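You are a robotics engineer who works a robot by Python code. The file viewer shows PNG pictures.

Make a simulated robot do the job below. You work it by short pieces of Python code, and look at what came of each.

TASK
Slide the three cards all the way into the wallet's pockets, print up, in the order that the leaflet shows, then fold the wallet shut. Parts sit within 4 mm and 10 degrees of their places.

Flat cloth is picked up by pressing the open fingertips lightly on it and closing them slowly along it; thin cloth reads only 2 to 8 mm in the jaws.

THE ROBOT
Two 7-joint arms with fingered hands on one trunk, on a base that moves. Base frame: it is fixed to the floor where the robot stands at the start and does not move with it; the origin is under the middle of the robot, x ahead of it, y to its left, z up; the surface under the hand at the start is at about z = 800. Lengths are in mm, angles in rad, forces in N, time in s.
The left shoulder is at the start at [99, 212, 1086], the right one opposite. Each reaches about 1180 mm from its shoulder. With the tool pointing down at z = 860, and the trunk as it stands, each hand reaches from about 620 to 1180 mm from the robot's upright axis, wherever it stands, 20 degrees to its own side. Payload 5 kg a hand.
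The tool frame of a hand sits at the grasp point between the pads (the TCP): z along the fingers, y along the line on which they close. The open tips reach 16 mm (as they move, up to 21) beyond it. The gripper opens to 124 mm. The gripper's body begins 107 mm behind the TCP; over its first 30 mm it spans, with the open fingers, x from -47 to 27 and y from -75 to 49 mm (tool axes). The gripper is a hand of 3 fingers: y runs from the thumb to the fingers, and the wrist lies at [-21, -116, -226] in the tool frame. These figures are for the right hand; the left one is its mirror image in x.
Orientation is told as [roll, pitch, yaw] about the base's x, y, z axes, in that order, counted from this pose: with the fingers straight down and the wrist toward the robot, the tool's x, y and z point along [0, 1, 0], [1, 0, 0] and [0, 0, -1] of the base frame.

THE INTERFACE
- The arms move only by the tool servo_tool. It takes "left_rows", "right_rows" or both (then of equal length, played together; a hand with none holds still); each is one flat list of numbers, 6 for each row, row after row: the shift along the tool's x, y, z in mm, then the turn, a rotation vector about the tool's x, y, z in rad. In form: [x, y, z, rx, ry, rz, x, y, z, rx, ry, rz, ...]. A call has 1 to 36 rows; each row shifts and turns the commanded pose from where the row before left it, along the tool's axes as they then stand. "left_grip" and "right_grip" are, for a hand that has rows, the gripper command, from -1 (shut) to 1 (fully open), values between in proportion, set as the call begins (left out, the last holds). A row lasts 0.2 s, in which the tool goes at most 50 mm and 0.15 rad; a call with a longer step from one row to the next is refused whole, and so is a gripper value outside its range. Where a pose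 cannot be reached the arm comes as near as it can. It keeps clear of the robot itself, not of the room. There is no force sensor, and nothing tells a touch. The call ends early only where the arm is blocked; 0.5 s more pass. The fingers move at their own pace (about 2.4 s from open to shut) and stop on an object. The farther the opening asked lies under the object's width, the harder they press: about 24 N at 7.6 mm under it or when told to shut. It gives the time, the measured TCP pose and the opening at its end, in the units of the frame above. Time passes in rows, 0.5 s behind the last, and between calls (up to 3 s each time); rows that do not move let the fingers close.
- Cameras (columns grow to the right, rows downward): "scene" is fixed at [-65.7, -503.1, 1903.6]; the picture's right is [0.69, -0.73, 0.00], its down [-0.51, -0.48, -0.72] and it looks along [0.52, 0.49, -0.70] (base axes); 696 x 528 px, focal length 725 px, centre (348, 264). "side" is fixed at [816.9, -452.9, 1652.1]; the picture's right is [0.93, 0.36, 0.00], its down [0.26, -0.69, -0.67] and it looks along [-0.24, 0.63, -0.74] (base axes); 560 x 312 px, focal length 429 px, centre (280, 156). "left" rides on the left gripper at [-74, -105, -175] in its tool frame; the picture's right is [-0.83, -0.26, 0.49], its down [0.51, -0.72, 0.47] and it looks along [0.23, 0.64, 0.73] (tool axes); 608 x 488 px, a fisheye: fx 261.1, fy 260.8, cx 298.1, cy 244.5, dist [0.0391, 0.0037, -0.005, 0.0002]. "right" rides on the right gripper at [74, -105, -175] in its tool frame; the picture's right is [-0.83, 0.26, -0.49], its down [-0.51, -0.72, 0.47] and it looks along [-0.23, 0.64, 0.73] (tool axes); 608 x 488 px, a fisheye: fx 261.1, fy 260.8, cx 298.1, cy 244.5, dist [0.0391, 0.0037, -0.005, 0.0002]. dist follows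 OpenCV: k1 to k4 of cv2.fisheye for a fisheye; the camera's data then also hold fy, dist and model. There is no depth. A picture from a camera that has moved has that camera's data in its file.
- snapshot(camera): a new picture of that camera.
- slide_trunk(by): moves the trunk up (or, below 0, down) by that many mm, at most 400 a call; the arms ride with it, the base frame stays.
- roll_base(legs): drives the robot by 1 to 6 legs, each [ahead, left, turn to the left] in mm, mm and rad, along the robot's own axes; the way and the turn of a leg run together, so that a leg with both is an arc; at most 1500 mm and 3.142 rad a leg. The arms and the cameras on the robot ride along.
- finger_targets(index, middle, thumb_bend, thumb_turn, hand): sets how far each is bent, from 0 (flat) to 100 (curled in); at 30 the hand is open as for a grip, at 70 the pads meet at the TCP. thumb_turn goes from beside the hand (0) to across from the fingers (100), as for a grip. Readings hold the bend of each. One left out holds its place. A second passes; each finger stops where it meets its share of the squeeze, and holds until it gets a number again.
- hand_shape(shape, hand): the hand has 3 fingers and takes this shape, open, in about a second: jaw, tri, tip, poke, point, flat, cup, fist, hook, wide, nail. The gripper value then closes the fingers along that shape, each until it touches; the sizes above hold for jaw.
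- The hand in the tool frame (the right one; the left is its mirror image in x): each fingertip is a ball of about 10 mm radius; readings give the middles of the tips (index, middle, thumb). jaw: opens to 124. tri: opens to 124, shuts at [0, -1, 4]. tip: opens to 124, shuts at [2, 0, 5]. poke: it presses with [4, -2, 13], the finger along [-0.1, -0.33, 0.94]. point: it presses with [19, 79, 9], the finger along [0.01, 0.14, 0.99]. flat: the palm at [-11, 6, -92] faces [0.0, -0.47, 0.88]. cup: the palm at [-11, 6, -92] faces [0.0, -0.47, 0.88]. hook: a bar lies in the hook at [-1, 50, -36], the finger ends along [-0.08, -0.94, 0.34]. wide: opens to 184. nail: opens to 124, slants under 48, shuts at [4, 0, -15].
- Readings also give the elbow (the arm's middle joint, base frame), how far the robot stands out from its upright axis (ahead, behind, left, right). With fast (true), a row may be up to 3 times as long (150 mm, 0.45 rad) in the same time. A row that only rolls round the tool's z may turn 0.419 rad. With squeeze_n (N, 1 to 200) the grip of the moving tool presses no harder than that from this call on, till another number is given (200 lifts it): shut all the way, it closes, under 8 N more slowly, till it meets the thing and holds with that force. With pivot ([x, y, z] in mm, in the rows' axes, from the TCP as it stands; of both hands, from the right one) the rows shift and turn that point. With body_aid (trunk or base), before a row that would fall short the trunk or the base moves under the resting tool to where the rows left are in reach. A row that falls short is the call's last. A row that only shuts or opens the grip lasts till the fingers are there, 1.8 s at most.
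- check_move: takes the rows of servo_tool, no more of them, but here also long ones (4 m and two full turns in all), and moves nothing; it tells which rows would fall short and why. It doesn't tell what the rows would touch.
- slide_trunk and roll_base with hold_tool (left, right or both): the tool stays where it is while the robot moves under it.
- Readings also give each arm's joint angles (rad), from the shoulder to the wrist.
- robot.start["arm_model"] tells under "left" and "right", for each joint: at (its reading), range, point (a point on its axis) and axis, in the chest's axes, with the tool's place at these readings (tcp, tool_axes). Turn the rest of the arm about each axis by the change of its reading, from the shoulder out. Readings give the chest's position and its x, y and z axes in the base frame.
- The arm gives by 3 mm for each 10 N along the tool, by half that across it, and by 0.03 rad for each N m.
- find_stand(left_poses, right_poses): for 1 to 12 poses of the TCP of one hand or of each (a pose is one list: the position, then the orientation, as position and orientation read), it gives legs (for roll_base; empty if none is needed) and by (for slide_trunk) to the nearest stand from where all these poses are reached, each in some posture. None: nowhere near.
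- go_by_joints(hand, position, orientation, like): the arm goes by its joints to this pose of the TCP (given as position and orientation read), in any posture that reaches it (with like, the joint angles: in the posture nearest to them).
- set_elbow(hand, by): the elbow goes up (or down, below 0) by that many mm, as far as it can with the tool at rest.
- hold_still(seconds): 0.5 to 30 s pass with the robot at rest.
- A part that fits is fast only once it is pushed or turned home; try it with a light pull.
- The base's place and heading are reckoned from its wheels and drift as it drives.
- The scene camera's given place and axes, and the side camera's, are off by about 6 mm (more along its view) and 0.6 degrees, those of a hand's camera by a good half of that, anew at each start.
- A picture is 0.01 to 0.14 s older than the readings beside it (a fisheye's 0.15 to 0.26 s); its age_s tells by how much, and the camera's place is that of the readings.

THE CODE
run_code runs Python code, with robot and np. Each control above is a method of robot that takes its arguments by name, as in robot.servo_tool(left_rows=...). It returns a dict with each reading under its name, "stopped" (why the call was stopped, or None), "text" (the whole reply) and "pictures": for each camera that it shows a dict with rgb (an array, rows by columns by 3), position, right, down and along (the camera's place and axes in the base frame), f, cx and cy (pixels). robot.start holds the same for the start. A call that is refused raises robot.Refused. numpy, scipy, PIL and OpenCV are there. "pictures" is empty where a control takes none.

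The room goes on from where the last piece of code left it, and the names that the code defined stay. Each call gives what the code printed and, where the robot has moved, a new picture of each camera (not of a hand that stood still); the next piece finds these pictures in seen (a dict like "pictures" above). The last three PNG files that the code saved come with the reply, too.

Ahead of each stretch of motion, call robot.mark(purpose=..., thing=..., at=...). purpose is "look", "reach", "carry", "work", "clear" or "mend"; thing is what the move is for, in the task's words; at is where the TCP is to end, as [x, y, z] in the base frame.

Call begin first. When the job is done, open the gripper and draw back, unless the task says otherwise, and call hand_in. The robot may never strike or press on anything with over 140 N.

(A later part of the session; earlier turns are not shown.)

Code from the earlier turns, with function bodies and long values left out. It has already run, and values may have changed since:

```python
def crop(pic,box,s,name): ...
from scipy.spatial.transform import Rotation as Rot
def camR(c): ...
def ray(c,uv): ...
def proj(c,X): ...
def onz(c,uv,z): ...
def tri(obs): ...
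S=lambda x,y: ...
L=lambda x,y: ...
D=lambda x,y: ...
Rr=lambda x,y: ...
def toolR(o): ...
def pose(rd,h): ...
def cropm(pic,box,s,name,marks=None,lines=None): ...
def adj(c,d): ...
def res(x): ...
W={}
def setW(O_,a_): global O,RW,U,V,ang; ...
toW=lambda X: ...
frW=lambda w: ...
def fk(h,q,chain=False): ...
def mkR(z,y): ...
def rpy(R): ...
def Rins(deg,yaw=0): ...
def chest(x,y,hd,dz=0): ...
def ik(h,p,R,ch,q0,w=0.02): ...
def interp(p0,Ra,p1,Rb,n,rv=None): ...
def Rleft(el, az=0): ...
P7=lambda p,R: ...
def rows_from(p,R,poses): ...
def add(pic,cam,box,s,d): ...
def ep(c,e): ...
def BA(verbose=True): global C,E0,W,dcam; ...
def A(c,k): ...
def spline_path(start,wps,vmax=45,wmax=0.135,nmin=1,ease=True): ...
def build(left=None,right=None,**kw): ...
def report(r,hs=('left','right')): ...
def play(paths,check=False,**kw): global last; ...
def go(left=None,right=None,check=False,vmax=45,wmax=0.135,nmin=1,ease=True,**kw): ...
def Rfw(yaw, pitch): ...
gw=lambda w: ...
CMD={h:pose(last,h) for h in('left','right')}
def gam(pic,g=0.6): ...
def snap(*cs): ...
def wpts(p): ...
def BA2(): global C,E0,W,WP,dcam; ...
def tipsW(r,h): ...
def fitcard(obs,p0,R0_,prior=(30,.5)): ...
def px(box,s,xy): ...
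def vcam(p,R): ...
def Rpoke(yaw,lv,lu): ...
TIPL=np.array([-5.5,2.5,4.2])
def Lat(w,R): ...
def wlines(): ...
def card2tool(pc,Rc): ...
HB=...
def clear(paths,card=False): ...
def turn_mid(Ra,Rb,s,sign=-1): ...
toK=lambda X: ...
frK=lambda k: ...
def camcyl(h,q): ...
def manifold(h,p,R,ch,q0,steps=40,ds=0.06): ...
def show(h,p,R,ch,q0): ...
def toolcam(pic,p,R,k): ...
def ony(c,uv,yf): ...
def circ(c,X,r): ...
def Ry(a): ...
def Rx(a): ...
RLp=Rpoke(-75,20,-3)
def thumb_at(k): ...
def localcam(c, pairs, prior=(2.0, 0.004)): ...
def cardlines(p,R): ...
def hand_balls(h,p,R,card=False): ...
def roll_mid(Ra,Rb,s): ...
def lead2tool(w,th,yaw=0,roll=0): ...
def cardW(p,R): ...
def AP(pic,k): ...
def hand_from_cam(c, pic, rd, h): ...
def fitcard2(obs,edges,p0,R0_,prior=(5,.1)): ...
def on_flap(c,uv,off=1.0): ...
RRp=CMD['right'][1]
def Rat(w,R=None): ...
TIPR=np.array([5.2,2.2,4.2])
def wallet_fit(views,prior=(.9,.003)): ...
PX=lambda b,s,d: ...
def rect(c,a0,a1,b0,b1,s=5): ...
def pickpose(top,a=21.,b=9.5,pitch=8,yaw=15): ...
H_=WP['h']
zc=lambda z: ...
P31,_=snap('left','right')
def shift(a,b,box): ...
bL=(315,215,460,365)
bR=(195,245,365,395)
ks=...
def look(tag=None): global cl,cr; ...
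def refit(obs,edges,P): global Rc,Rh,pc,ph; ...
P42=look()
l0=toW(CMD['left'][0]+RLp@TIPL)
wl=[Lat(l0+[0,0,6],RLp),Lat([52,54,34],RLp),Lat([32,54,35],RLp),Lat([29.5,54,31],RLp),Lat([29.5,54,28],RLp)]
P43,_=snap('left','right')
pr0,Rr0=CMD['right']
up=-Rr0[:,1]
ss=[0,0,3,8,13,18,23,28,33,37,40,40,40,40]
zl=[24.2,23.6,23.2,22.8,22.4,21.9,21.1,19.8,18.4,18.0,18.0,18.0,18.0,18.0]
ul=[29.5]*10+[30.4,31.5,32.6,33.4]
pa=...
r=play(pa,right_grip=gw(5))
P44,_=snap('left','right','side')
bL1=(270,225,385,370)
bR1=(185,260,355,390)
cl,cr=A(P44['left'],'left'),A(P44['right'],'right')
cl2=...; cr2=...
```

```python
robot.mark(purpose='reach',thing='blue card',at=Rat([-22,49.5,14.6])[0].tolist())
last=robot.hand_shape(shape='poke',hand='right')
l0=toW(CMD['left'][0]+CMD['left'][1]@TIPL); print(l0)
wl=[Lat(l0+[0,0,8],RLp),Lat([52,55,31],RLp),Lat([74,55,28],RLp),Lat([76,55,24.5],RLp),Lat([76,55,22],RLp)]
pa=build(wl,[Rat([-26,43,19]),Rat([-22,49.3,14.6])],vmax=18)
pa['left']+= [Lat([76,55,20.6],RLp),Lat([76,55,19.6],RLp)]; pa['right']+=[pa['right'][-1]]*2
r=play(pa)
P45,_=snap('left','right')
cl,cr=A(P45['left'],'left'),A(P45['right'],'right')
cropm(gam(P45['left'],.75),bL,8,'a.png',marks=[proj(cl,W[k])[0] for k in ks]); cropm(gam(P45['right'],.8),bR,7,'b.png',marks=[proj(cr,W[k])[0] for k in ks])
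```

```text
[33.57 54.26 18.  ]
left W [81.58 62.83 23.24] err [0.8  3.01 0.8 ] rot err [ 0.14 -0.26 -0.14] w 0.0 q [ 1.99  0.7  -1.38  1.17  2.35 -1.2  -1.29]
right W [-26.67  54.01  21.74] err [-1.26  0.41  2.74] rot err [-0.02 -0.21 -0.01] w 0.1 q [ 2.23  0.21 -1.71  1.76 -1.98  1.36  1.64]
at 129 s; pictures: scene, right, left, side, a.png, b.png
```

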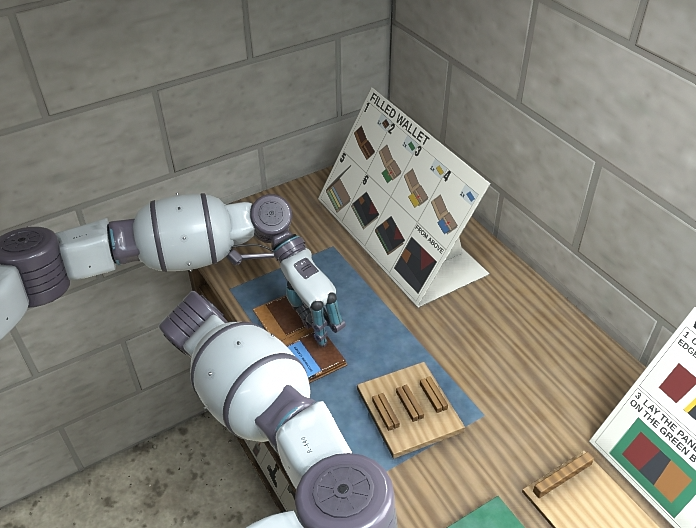

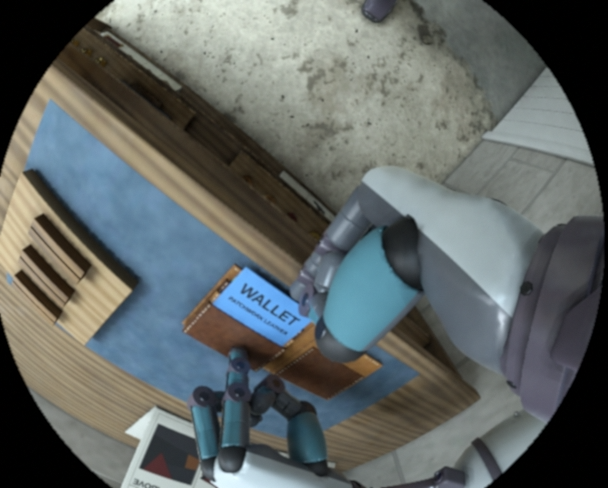

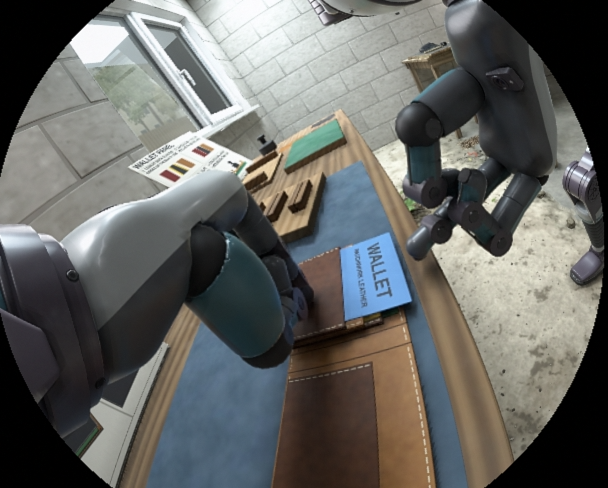

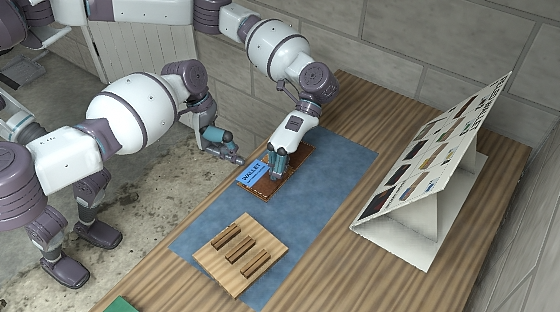

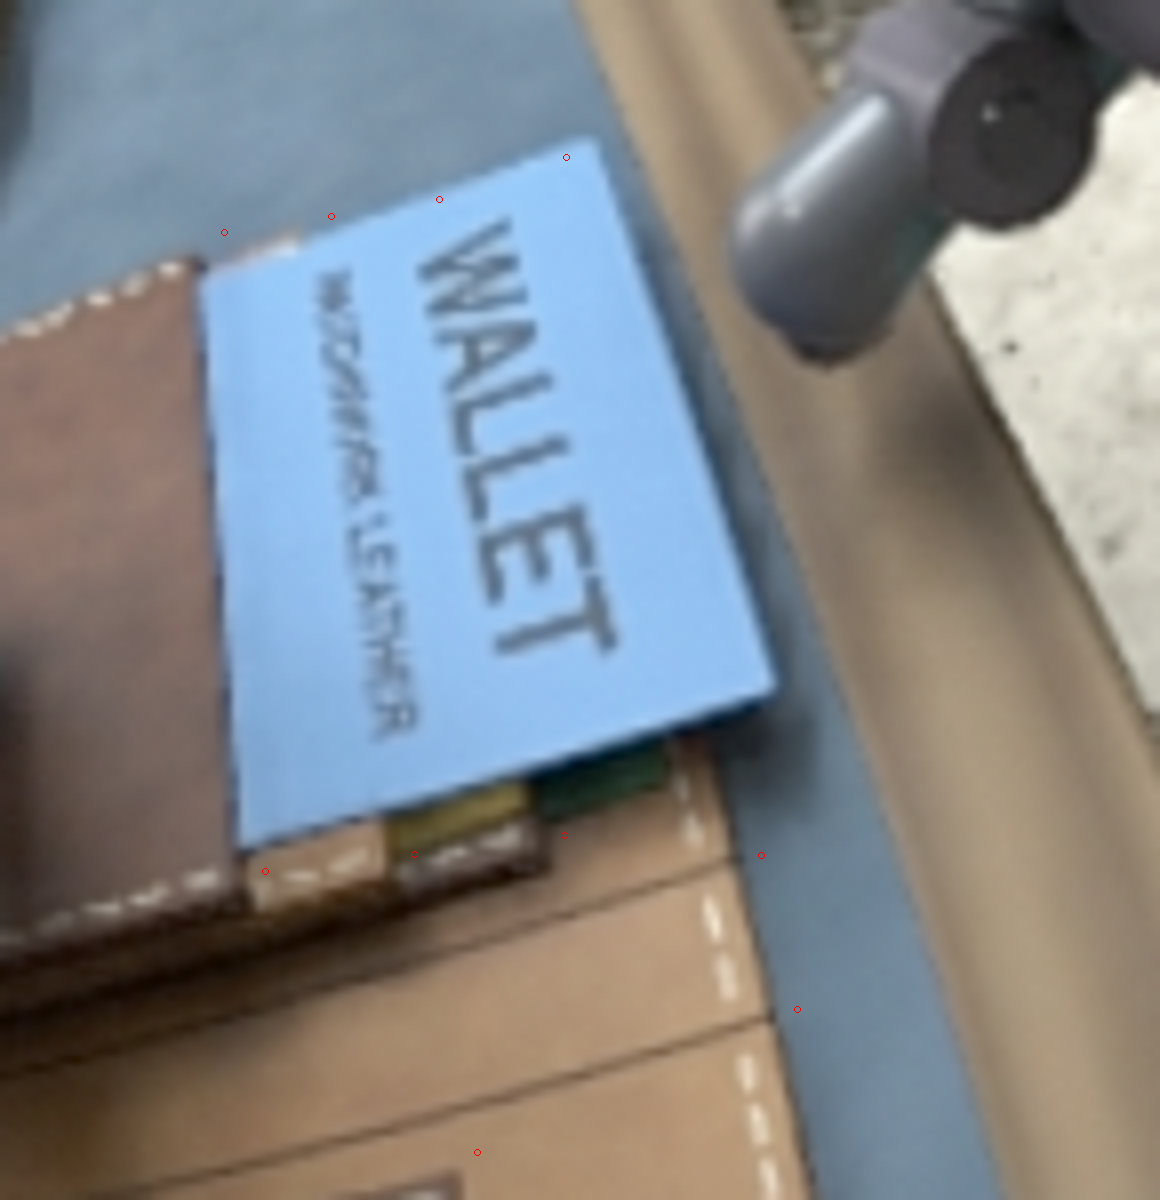

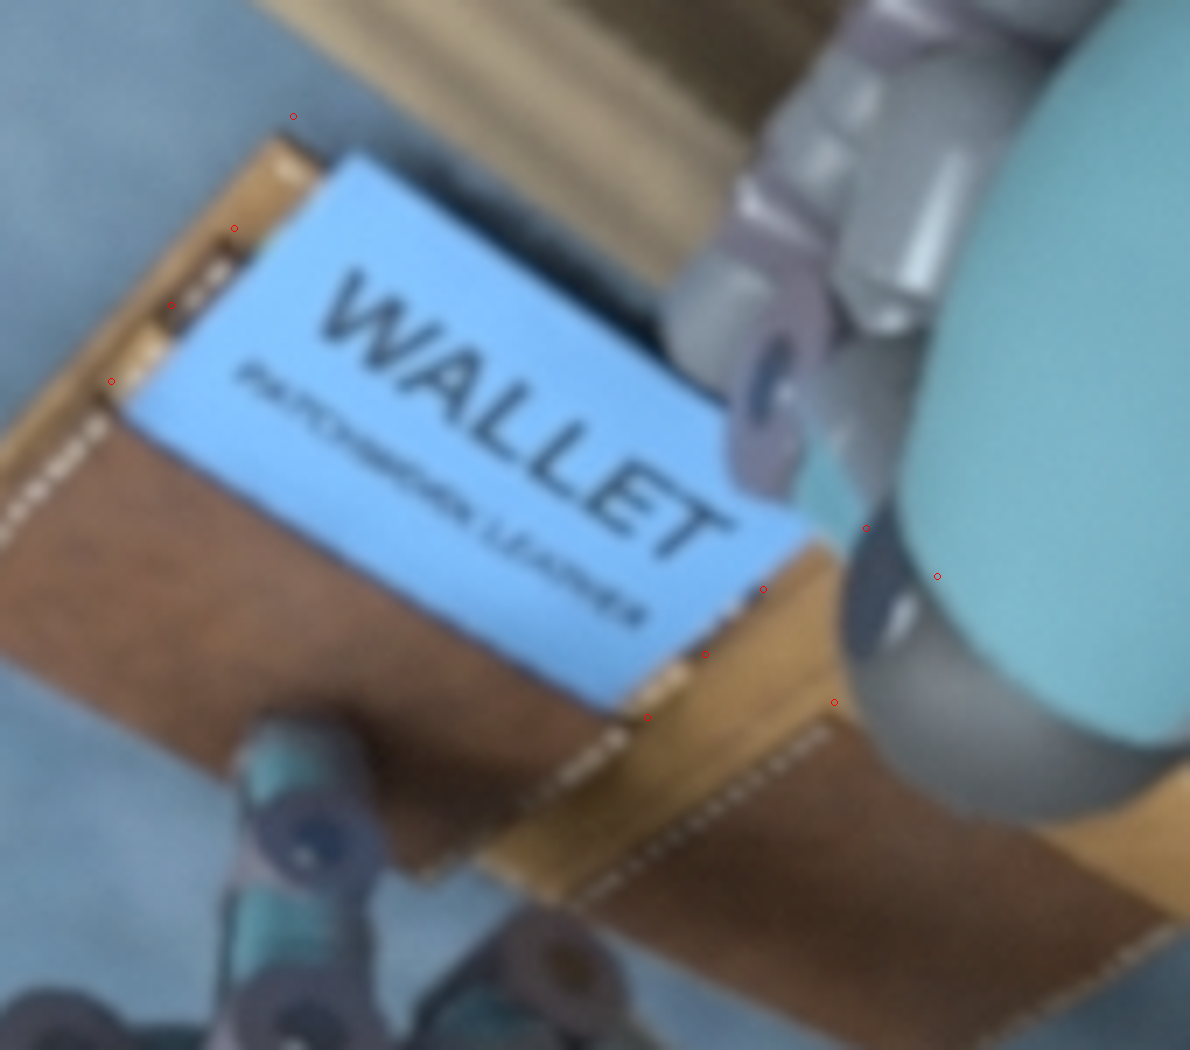

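```python
cl2,cr2=wallet_fit([(cl,PX(bL,8,{'top pocket near R':(192,250),'mid pocket near R':(300,231),'top pocket near L':(238,884),'mid pocket near L':(388,862),'low pocket near L':(540,840),'hinge1 near':(738,858),'hinge2 near':(773,1014),'flap pocket':(456,1167)})),
 (cr,PX(bR,7,{'base near R':(279,129),'top pocket near R':(100,394),'mid pocket near R':(158,317),'low pocket near R':(222,237),'flap pocket':(829,709),'top pocket near L':(638,726),'top pocket far L':(422,888)}))])
X,e=tri([(cl2,px(bL,8,(593,135))),(cr2,px(bR,7,(355,146)))]); print('TL',toW(X),e)
print('TR',toW(onz(cl2,px(bL,8,(778,686)),X[2])), 'at mouth',toW(onz(cl2,px(bL,8,(198,284)),zc(9.8))),toW(onz(cl2,px(bL,8,(240,847)),zc(9.8))))
p,R=hand_from_cam(cr2,P45['right'],last,'right'); print('right tip',toW(p+R@np.array(last['right_fingertips'][0])),toW(p+R@TIPR), toW(tipsW(last,'right')[0]), toW(CMD['right'][0]+RRp@TIPR))
# right fingertip as seen by the left camera, compared with the yellow push
print(toW(onz(cl2,px(bL,8,(805,262)),zc(14.6))))
```

```text
wallet moved [1.91 0.26 0.  ] 0.79 rms 0.83
TL [-8.28  6.98  6.41] [0.29 0.29]
TR [-8.18 92.17  6.41] at mouth [41.79  8.5   9.8 ] [41.8  92.37  9.8 ]
right tip [-24.23  51.11  17.81] [-25.26  50.5   16.8 ] [-24.13  51.05  18.36] [-23.92  50.02  14.6 ]
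[-24.29  51.36  14.6 ]
at 129 s; pictures: none, as the robot has not moved
```

```python
us=[-22,-19,-16,-13,-9,-5,-1,3,7,11,15,18.5,21,22]
zs=[14.0,13.7,13.7,13.8,14.4,15.2,15.8,16.1,16.2,16.2,16.2,16.4,16.6,16.7]
pa={'right':[Rat([u,49.6,z]) for u,z in zip(us,zs)]}
clear(pa)
robot.mark(purpose='work',thing='blue card',at=pa['right'][-1][0].tolist())
r=play(pa)
P46,_=snap('left','right')
cropm(gam(P46['left'],.75),bL,8,'a.png'); cropm(gam(P46['right'],.8),(195,225,365,375),7,'b.png')
print(shift(P45['left'],P46['left'],(325,340,420,390)),shift(P45['left'],P46['left'],(250,170,330,230)))
```

```text
hand-hand, left low, right low, over cards [(80, 8, -11, None), (77, 8, -12, None), (74, 8, -12, None), (71, 8, -12, None), (67, 8, -11, None), (63, 8, -10, None), (59, 8, -10, None), (55, 8, -9, None), (51, 8, -9, None), (47, 8, -9, None), (43, 8, -9, None), (40, 8, -9, None), (37, 8, -9, None), (36, 8, -9, None)]
right W [16.58 55.23 23.34] err [-2.06  1.28  2.24] rot err [0.08 0.03 0.07] w 0.1 q [ 2.23  0.21 -1.71  1.66 -1.96  1.32  1.54]
[-0.68  0.84] [-0.22  0.03]
at 132 s; pictures: scene, right, side, a.png, b.png
```

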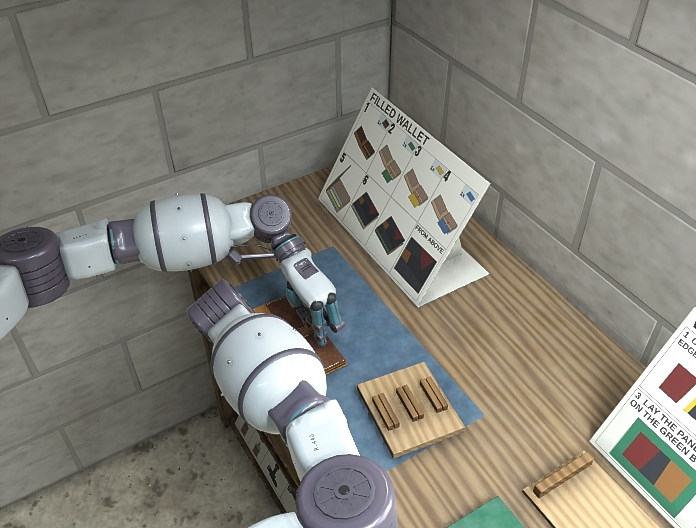

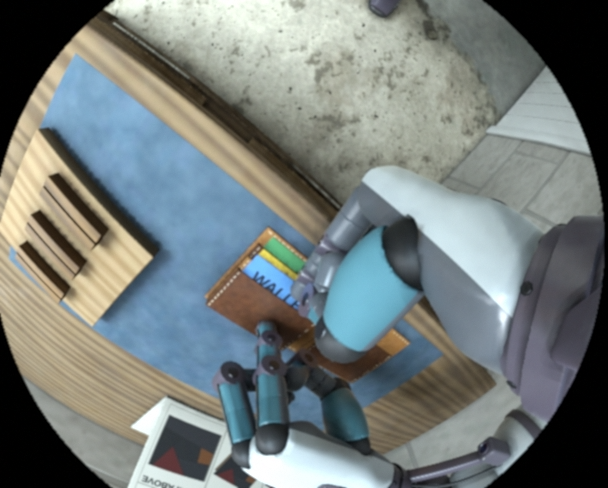

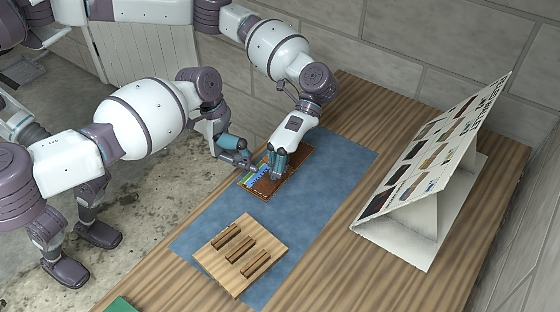

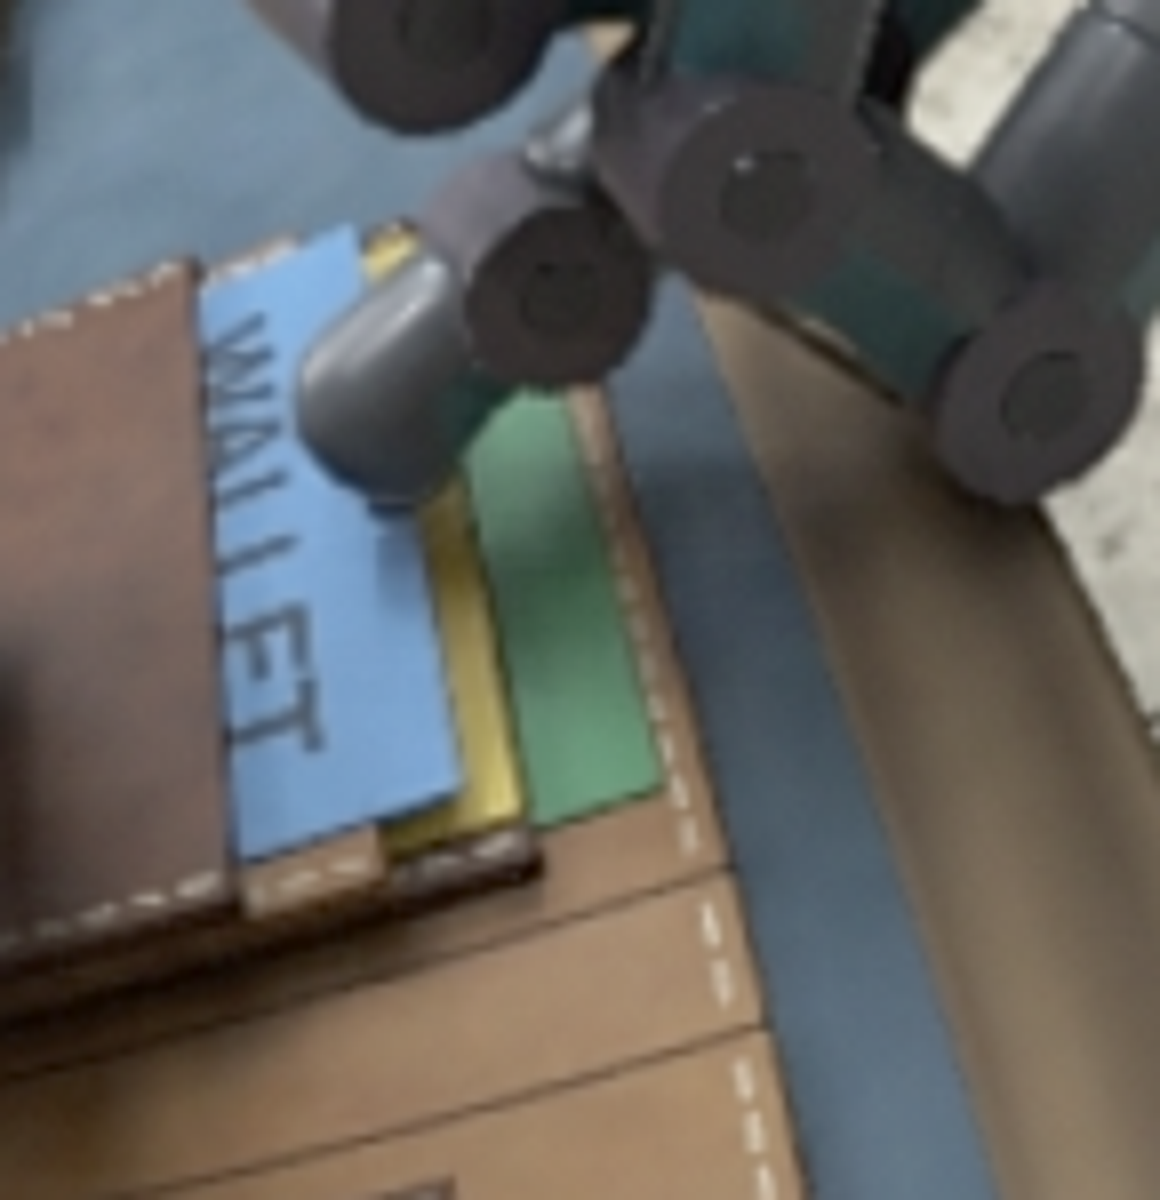

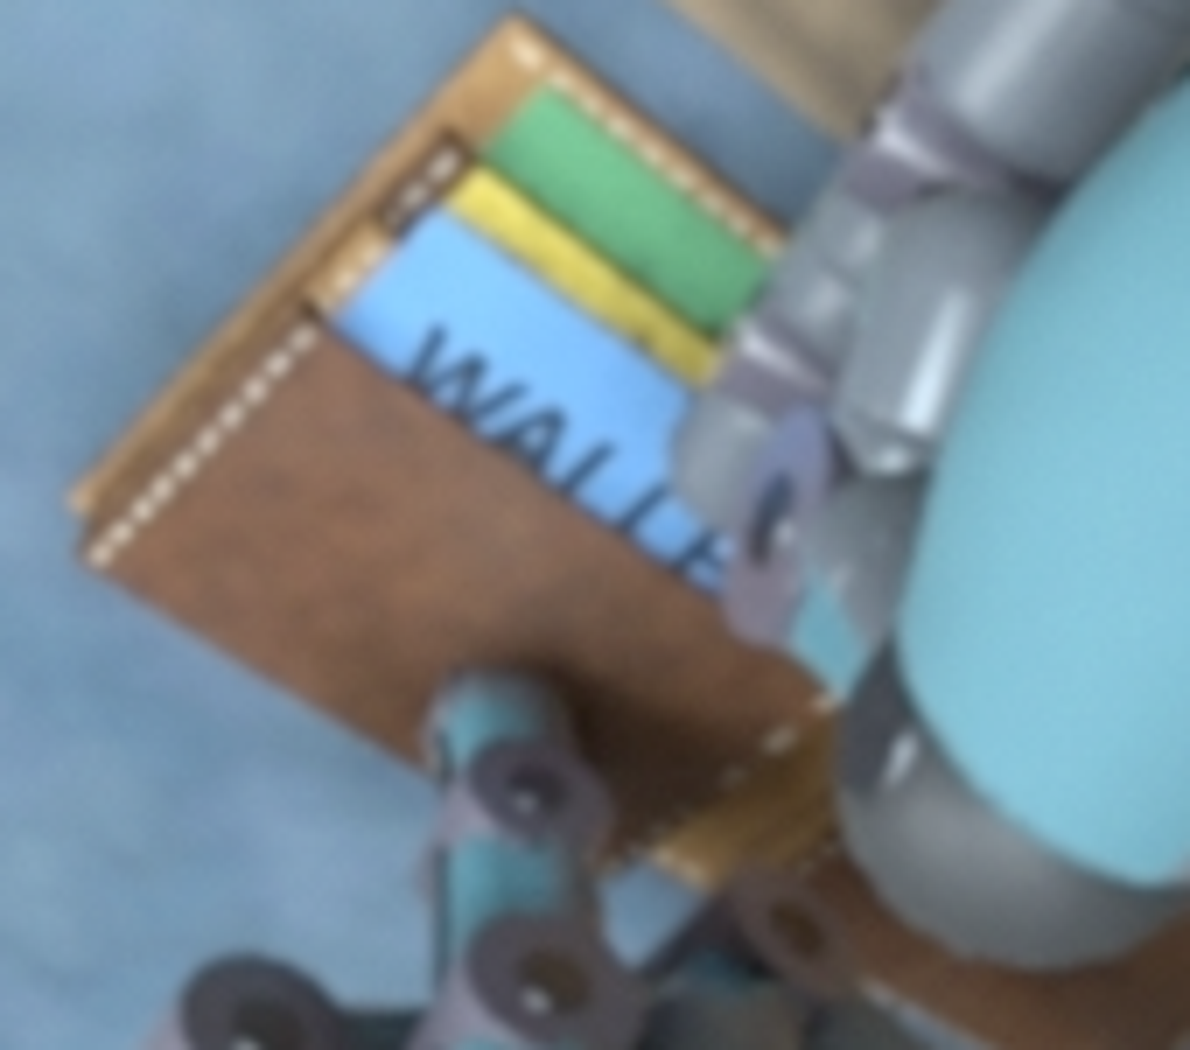

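```python
bR2=(195,225,365,375)
cl,cr=A(P46['left'],'left'),A(P46['right'],'right')
cl2,cr2=wallet_fit([(cl,PX(bL,8,{'top pocket near R':(190,255),'mid pocket near R':(297,235),'top pocket near L':(233,890),'mid pocket near L':(383,868),'low pocket near L':(534,846),'hinge1 near':(731,865),'hinge2 near':(765,1022),'flap pocket':(450,1176)})),
 (cr,PX(bR2,7,{'base near R':(513,8),'base far R':(62,500),'top pocket far R':(77,557),'top pocket near R':(305,305),'mid pocket near R':(374,220),'low pocket near R':(447,128)}))])
print('blue',[toW(onz(c,px(b,s,xy),zc(9.24))) for c,b,s,xy in((cl2,bL,8,(353,222)),(cl2,bL,8,(463,788)),(cr2,bR2,7,(440,204)))])
p,R=hand_from_cam(cr2,P46['right'],last,'right'); print('right tip',toW(p+R@np.array(last['right_fingertips'][0])),toW(p+R@TIPR), toW(tipsW(last,'right')[0]), toW(CMD['right'][0]+RRp@TIPR), last['right_fingertips'],last['right_bend'])
b,rb=hand_balls('right',p,R); print(np.c_[HB[:,:3],toW(b),rb].round(0))
cs=A(seen['side'],'side')
for xy in((905,270),(1040,505),(1158,730)): print('table edge',toW(onz(cl2,px(bL,8,xy),zc(-3.5))))
# knuckle (PIP) seen from the left camera, on the finger's plane
for nm,xy in(('tip',(372,405)),('DIP',(563,297)),('PIP',(1048,395))):
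    o,d=ray(cl2,px(bL,8,xy)); print(nm,[toW(o+d*t).round(1) for t in(185,195,205,215,225)])
cropm(gam(P46['left'],.7),(330,150,510,340),6,'a.png'); cropm(seen['side'],(190,120,300,205),10,'b.png'); cropm(gam(P31['left'],.7),(330,150,510,340),6,'c.png')
```

```text
wallet moved [ 1.15 -0.06  0.  ] 0.2 rms 0.77
blue [array([20.93,  7.54,  9.24]), array([19.93, 92.94,  9.24]), array([21.19,  7.47,  9.24])]
right tip [20.02 52.69 18.85] [18.98 52.09 17.85] [19.84 51.65 19.94] [20.85 49.75 16.7 ] [[4.7, 0.8, 4.7], [-12.8, -5.1, -56.9], [8.1, -3.6, -50.6]] [71.0, 93.0, 100.0, 100.0]
[[   0.    0.    5.   20.   57.   20.   10.]
 [   8.   20.  -42.  -29.   40.   25.   12.]
 [ -16.   42.  -35.  -38.   65.    5.   12.]
 [   0.   35.  -95.  -83.   38.   39.   22.]
 [   0.  -25.  -25.    7.   52.   56.   12.]
 [   0.  -45.  -60.  -13.   46.   91.   16.]
 [   0.  -45. -105.  -51.   37.  113.   25.]
 [ -10.  -10. -115.  -79.   45.   89.   30.]
 [ -15.  -50. -150.  -89.   43.  141.   40.]
 [ -21.  -83. -182. -101.   44.  186.   45.]
 [ -21. -116. -226. -122.   36.  236.   58.]
 [  74. -105. -175.  -68.  -48.  193.   22.]
 [  35.  -95. -175.  -79.  -10.  188.   10.]]
table edge [-35.58  37.71  -3.5 ]
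table edge [-37.35  75.04  -3.5 ]
table edge [-38.53 103.37  -3.5 ]
tip [array([15.4, 70.4, 35.5]), array([17.2, 62.9, 29.1]), array([18.9, 55.5, 22.7]), array([20.7, 48. , 16.3]), array([22.4, 40.5,  9.9])]
DIP [array([-3.4, 67. , 35.9]), array([-2.7, 59.3, 29.5]), array([-2. , 51.7, 23.1]), array([-1.2, 44. , 16.7]), array([-0.5, 36.4, 10.3])]
PIP [array([-39.1,  83.7,  19.4]), array([-40.3,  77. ,  12.2]), array([-41.5,  70.2,   4.9]), array([-42.7,  63.4,  -2.4]), array([-43.9,  56.7,  -9.7])]
at 132 s; pictures: a.png, b.png, c.png
```

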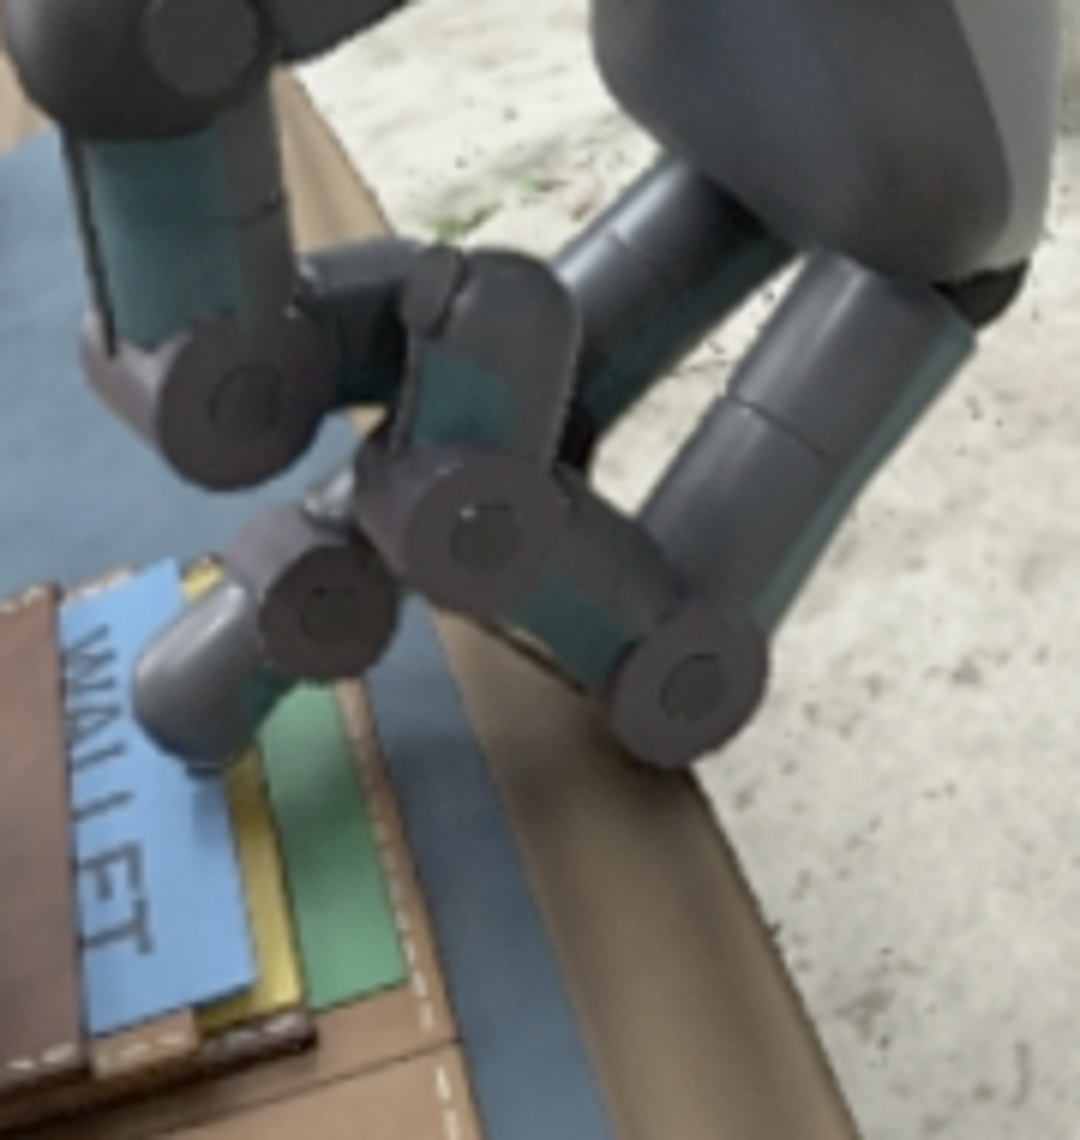

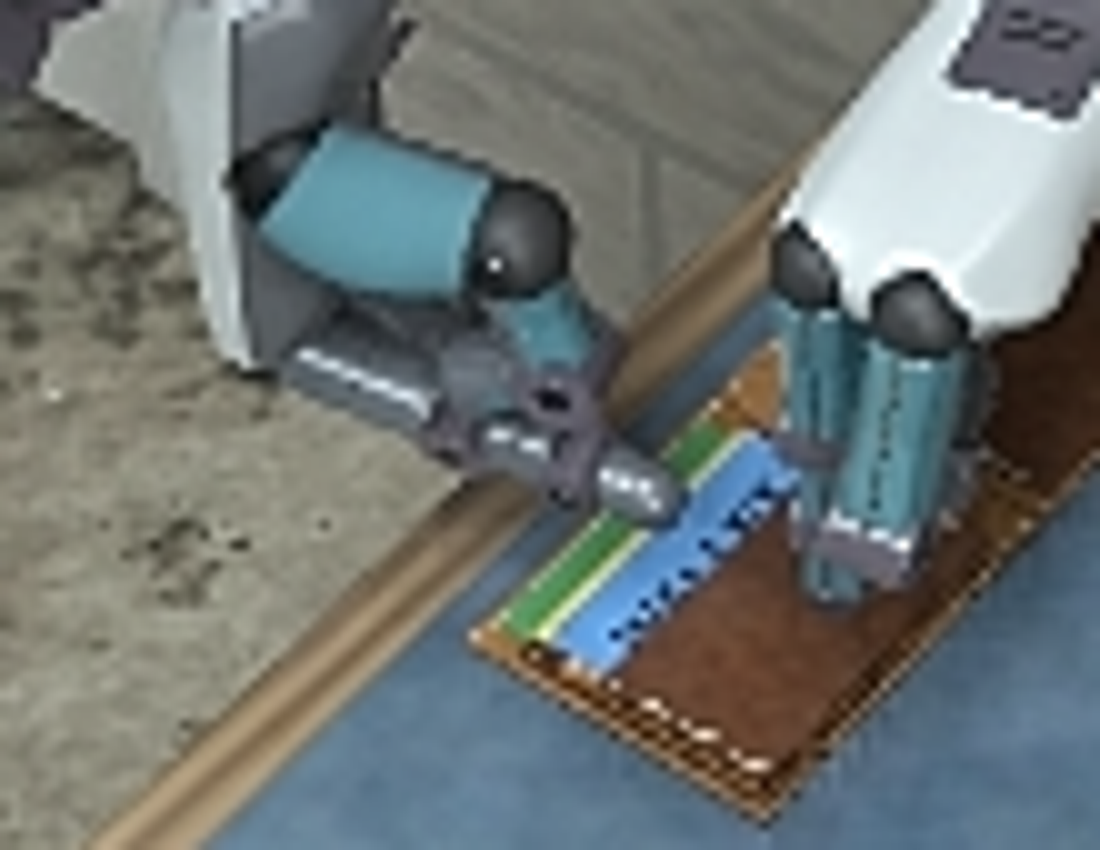

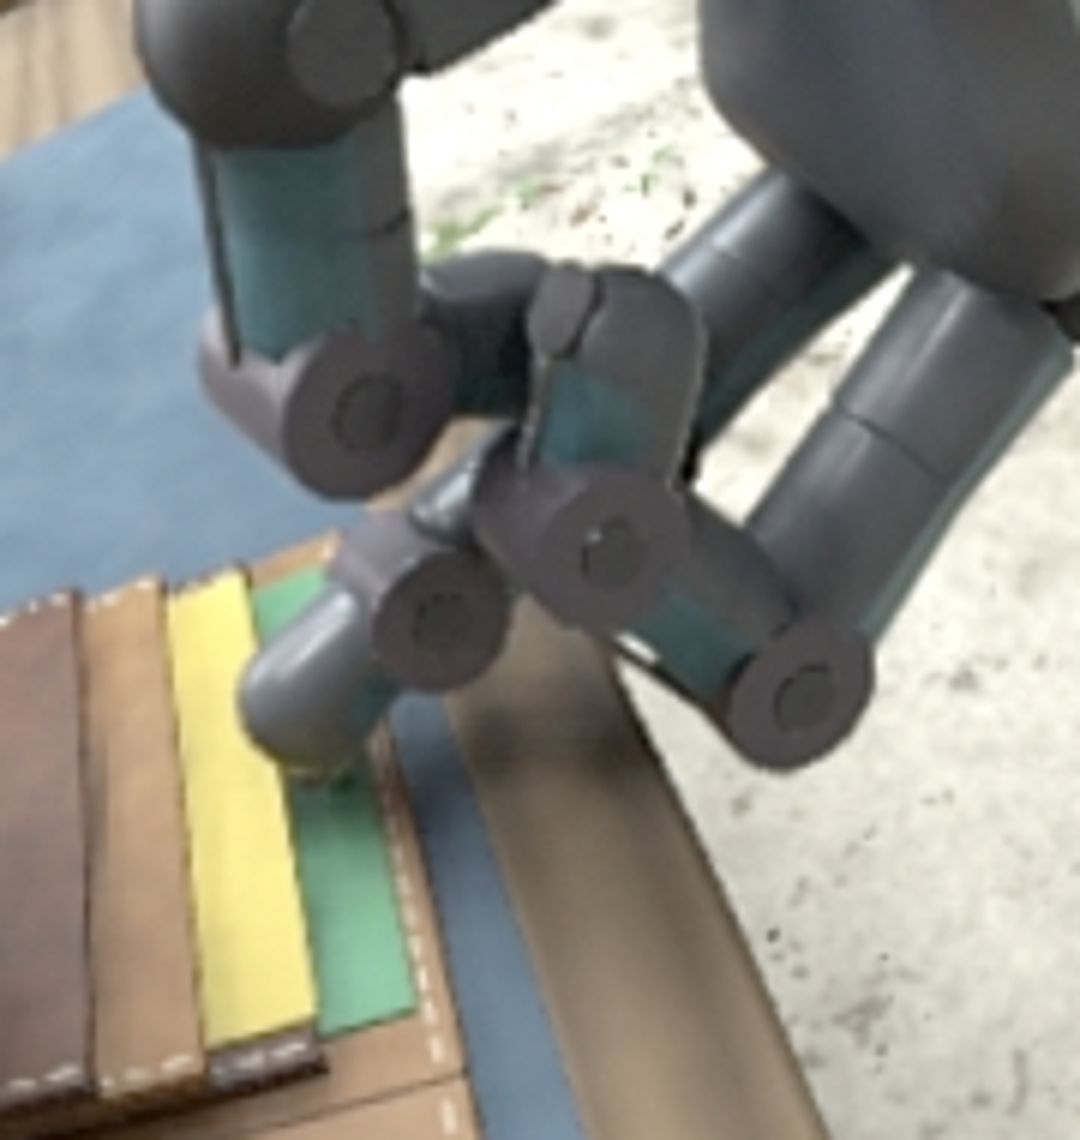

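```python
RRq=Rot.from_rotvec(V*np.radians(8)).as_matrix()@RRp; print(RRq[:,2]@RW)
Rh_=Rot.from_rotvec(V*np.radians(4)).as_matrix()@RRp; Rg_=Rot.from_rotvec(V*np.radians(1.5)).as_matrix()@RRp; Ri_=Rot.from_rotvec(V*np.radians(6.5)).as_matrix()@RRp
pa={'right':[Rat([19.5,49.8,18.3],Rg_),Rat([15,49.8,18.6],Rh_),Rat([11.5,49.8,17.6],Ri_),Rat([10.5,49.8,15.9],RRq),Rat([11.5,49.8,15.3],RRq)]+[Rat([u,49.8,15.3],RRq) for u in(14,17,19.5,21.5,22.7)]}
clear(pa)
robot.mark(purpose='work',thing='blue card',at=pa['right'][-1][0].tolist())
r=play(pa)
P47,_=snap('left','right')
cropm(gam(P47['left'],.75),bL,8,'a.png'); cropm(gam(P47['right'],.8),bR2,7,'b.png')
print(shift(P46['left'],P47['left'],(325,340,420,390)),shift(P46['left'],P47['left'],(250,170,330,230)))
```

```text
[ 0.77  0.19 -0.61]
hand-hand, left low, right low, over cards [(38, 8, -6, None), (42, 8, -3, None), (45, 8, -1, None), (46, 8, -1, None), (45, 8, -2, None), (43, 8, -2, None), (40, 8, -2, None), (37, 8, -2, None), (35, 8, -2, None), (34, 8, -2, None)]
right W [17.25 54.13 20.74] err [-2.75 -0.03  0.62] rot err [ 0.19 -0.12 -0.08] w 0.1 q [ 2.21  0.22 -1.66  1.59 -1.81  1.34  1.44]
[ 0.06 -0.26] [-0.11  0.19]
at 134 s; pictures: scene, right, side, a.png, b.png
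```

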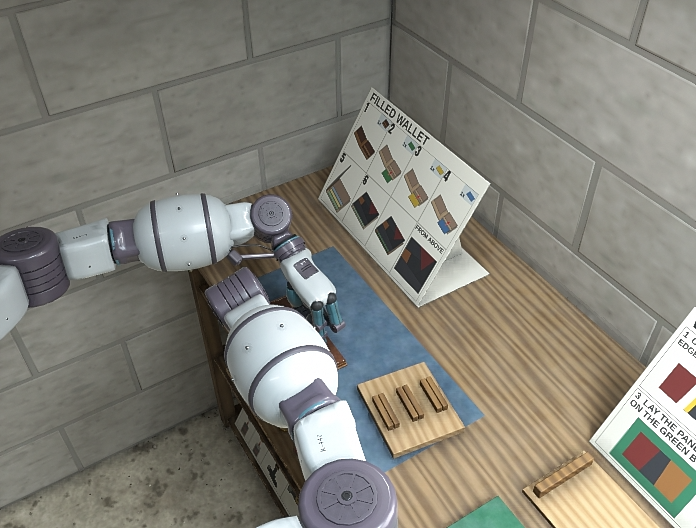

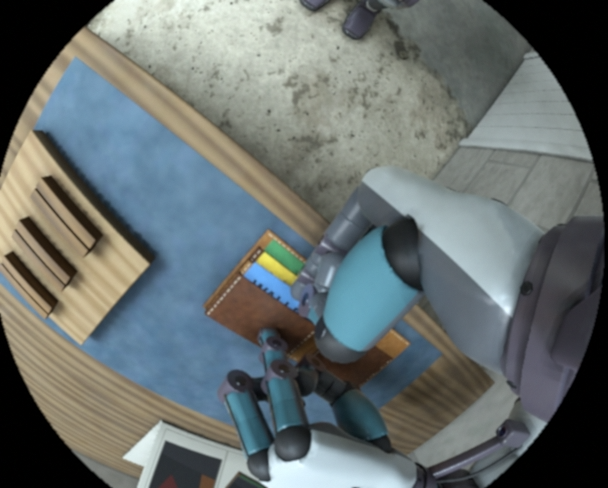

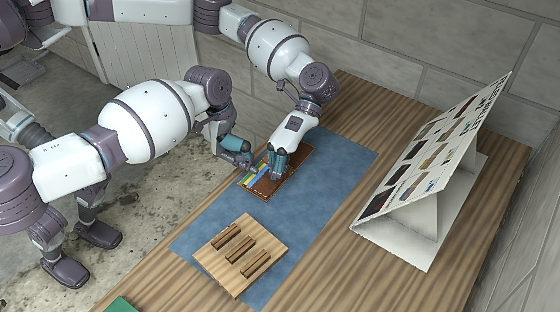

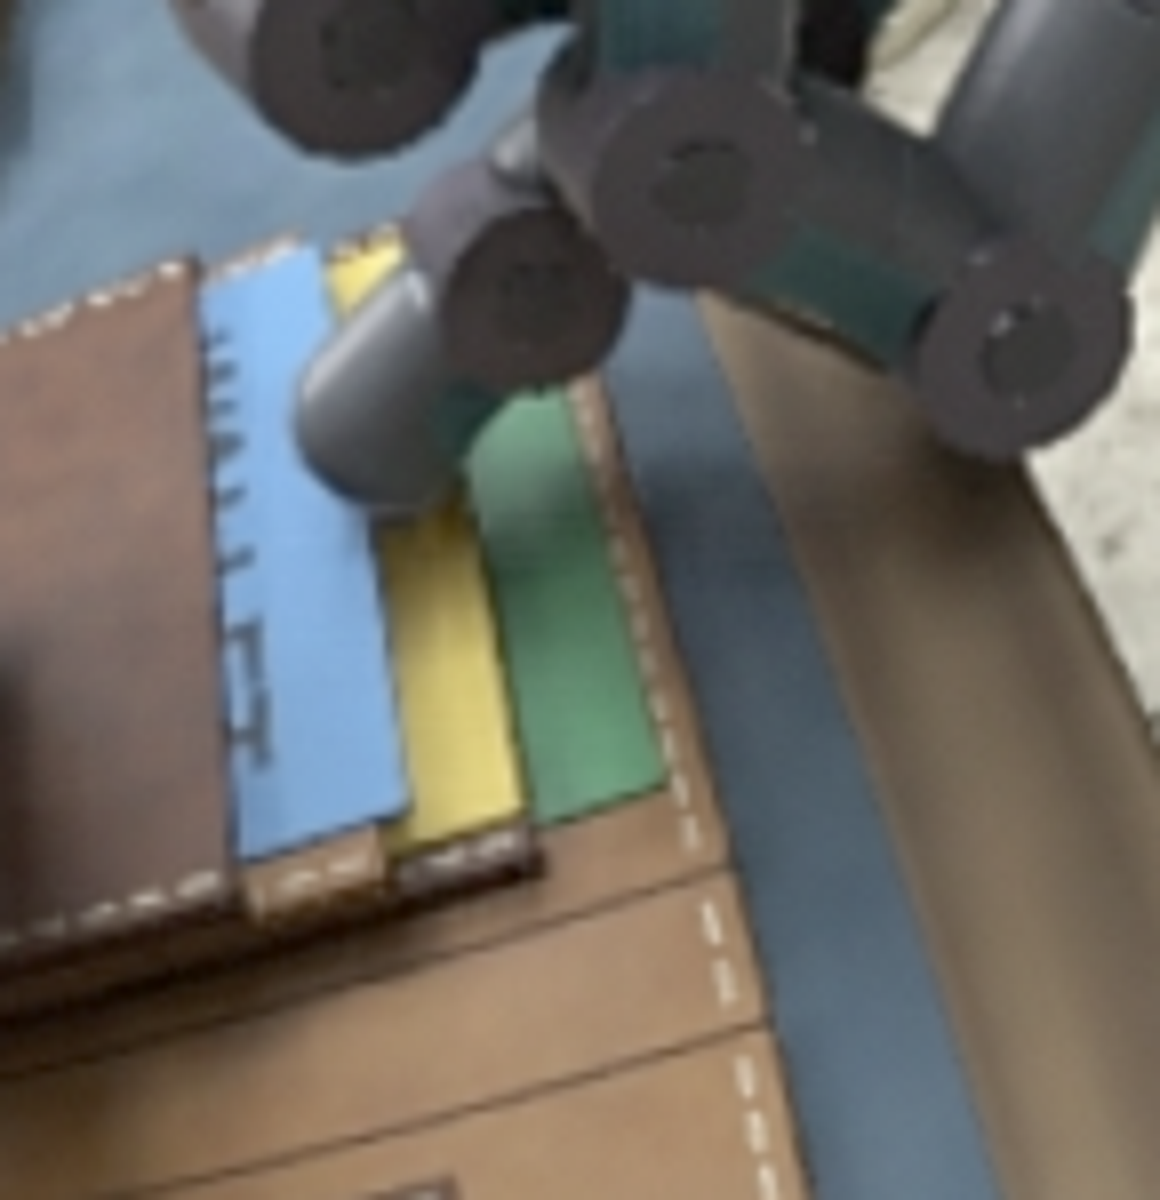

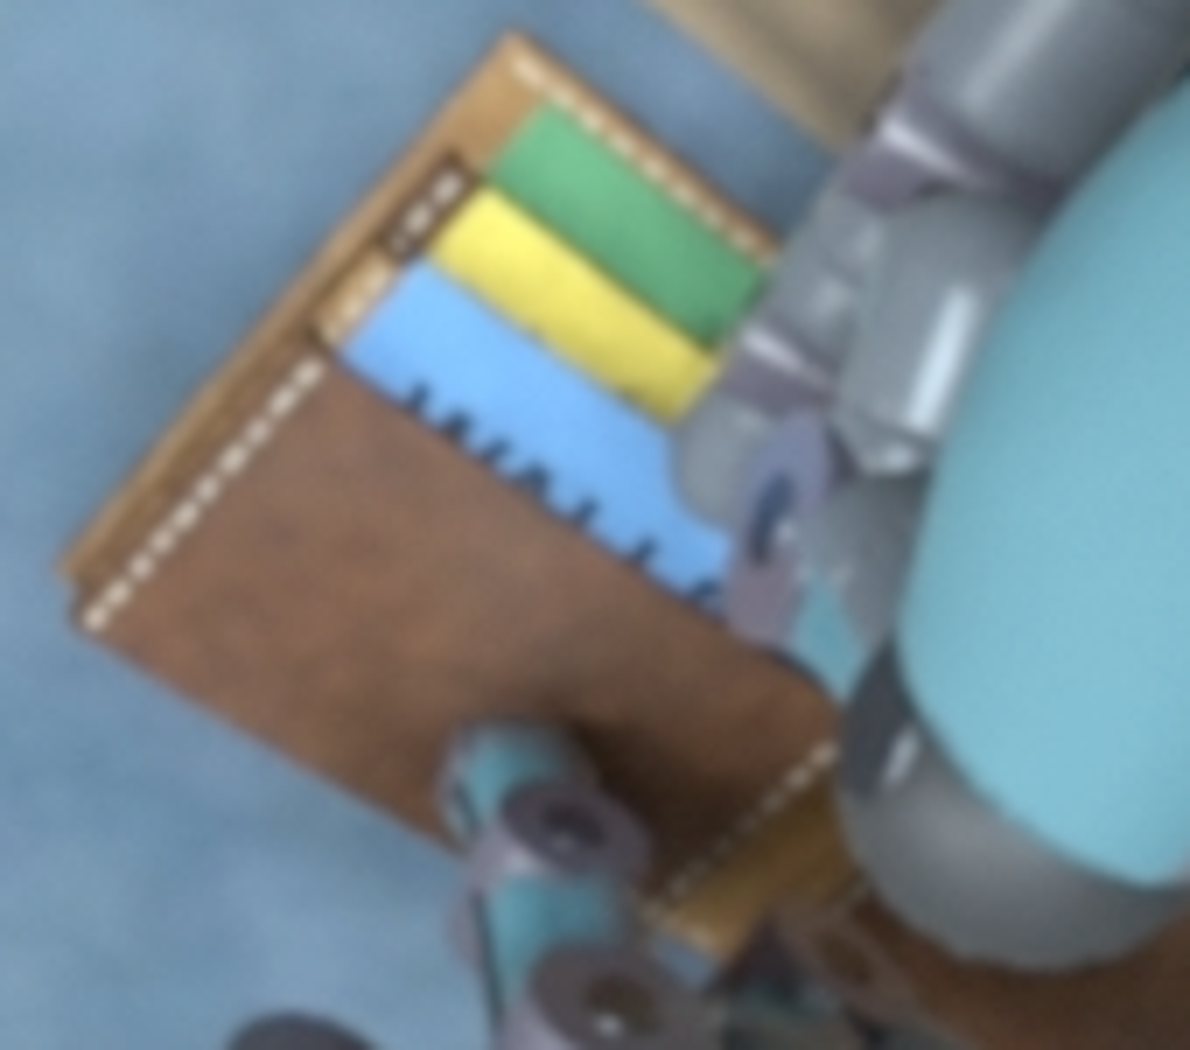

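```python
print('blue',[toW(onz(cl2,px(bL,8,xy),zc(9.24))) for xy in((316,240),(409,805))])
pa={'right':[Rat([u,49.8,z],RRq) for u,z in((24,15.5),(25.2,15.8),(26.2,16.1),(27,16.2),(27.5,16.2),(27.5,16.2))]}
robot.mark(purpose='work',thing='blue card',at=pa['right'][-1][0].tolist())
r=play(pa)
P48,_=snap('left','right')
cropm(gam(P48['left'],.75),bL,8,'a.png'); cropm(gam(P48['right'],.8),bR2,7,'b.png')
print(shift(P47['left'],P48['left'],(325,340,420,390)),shift(P47['left'],P48['left'],(250,170,330,230)))
```

```text
blue [array([25.84,  7.98,  9.24]), array([25.06, 92.83,  9.24])]
right W [23.09 54.37 21.54] err [-1.71  0.21  0.52] rot err [ 0.19 -0.12 -0.08] w 0.1 q [ 2.21  0.22 -1.66  1.57 -1.81  1.34  1.42]
[-1.95  0.33] [-0.39  0.54]
at 136 s; pictures: scene, right, side, a.png, b.png
```

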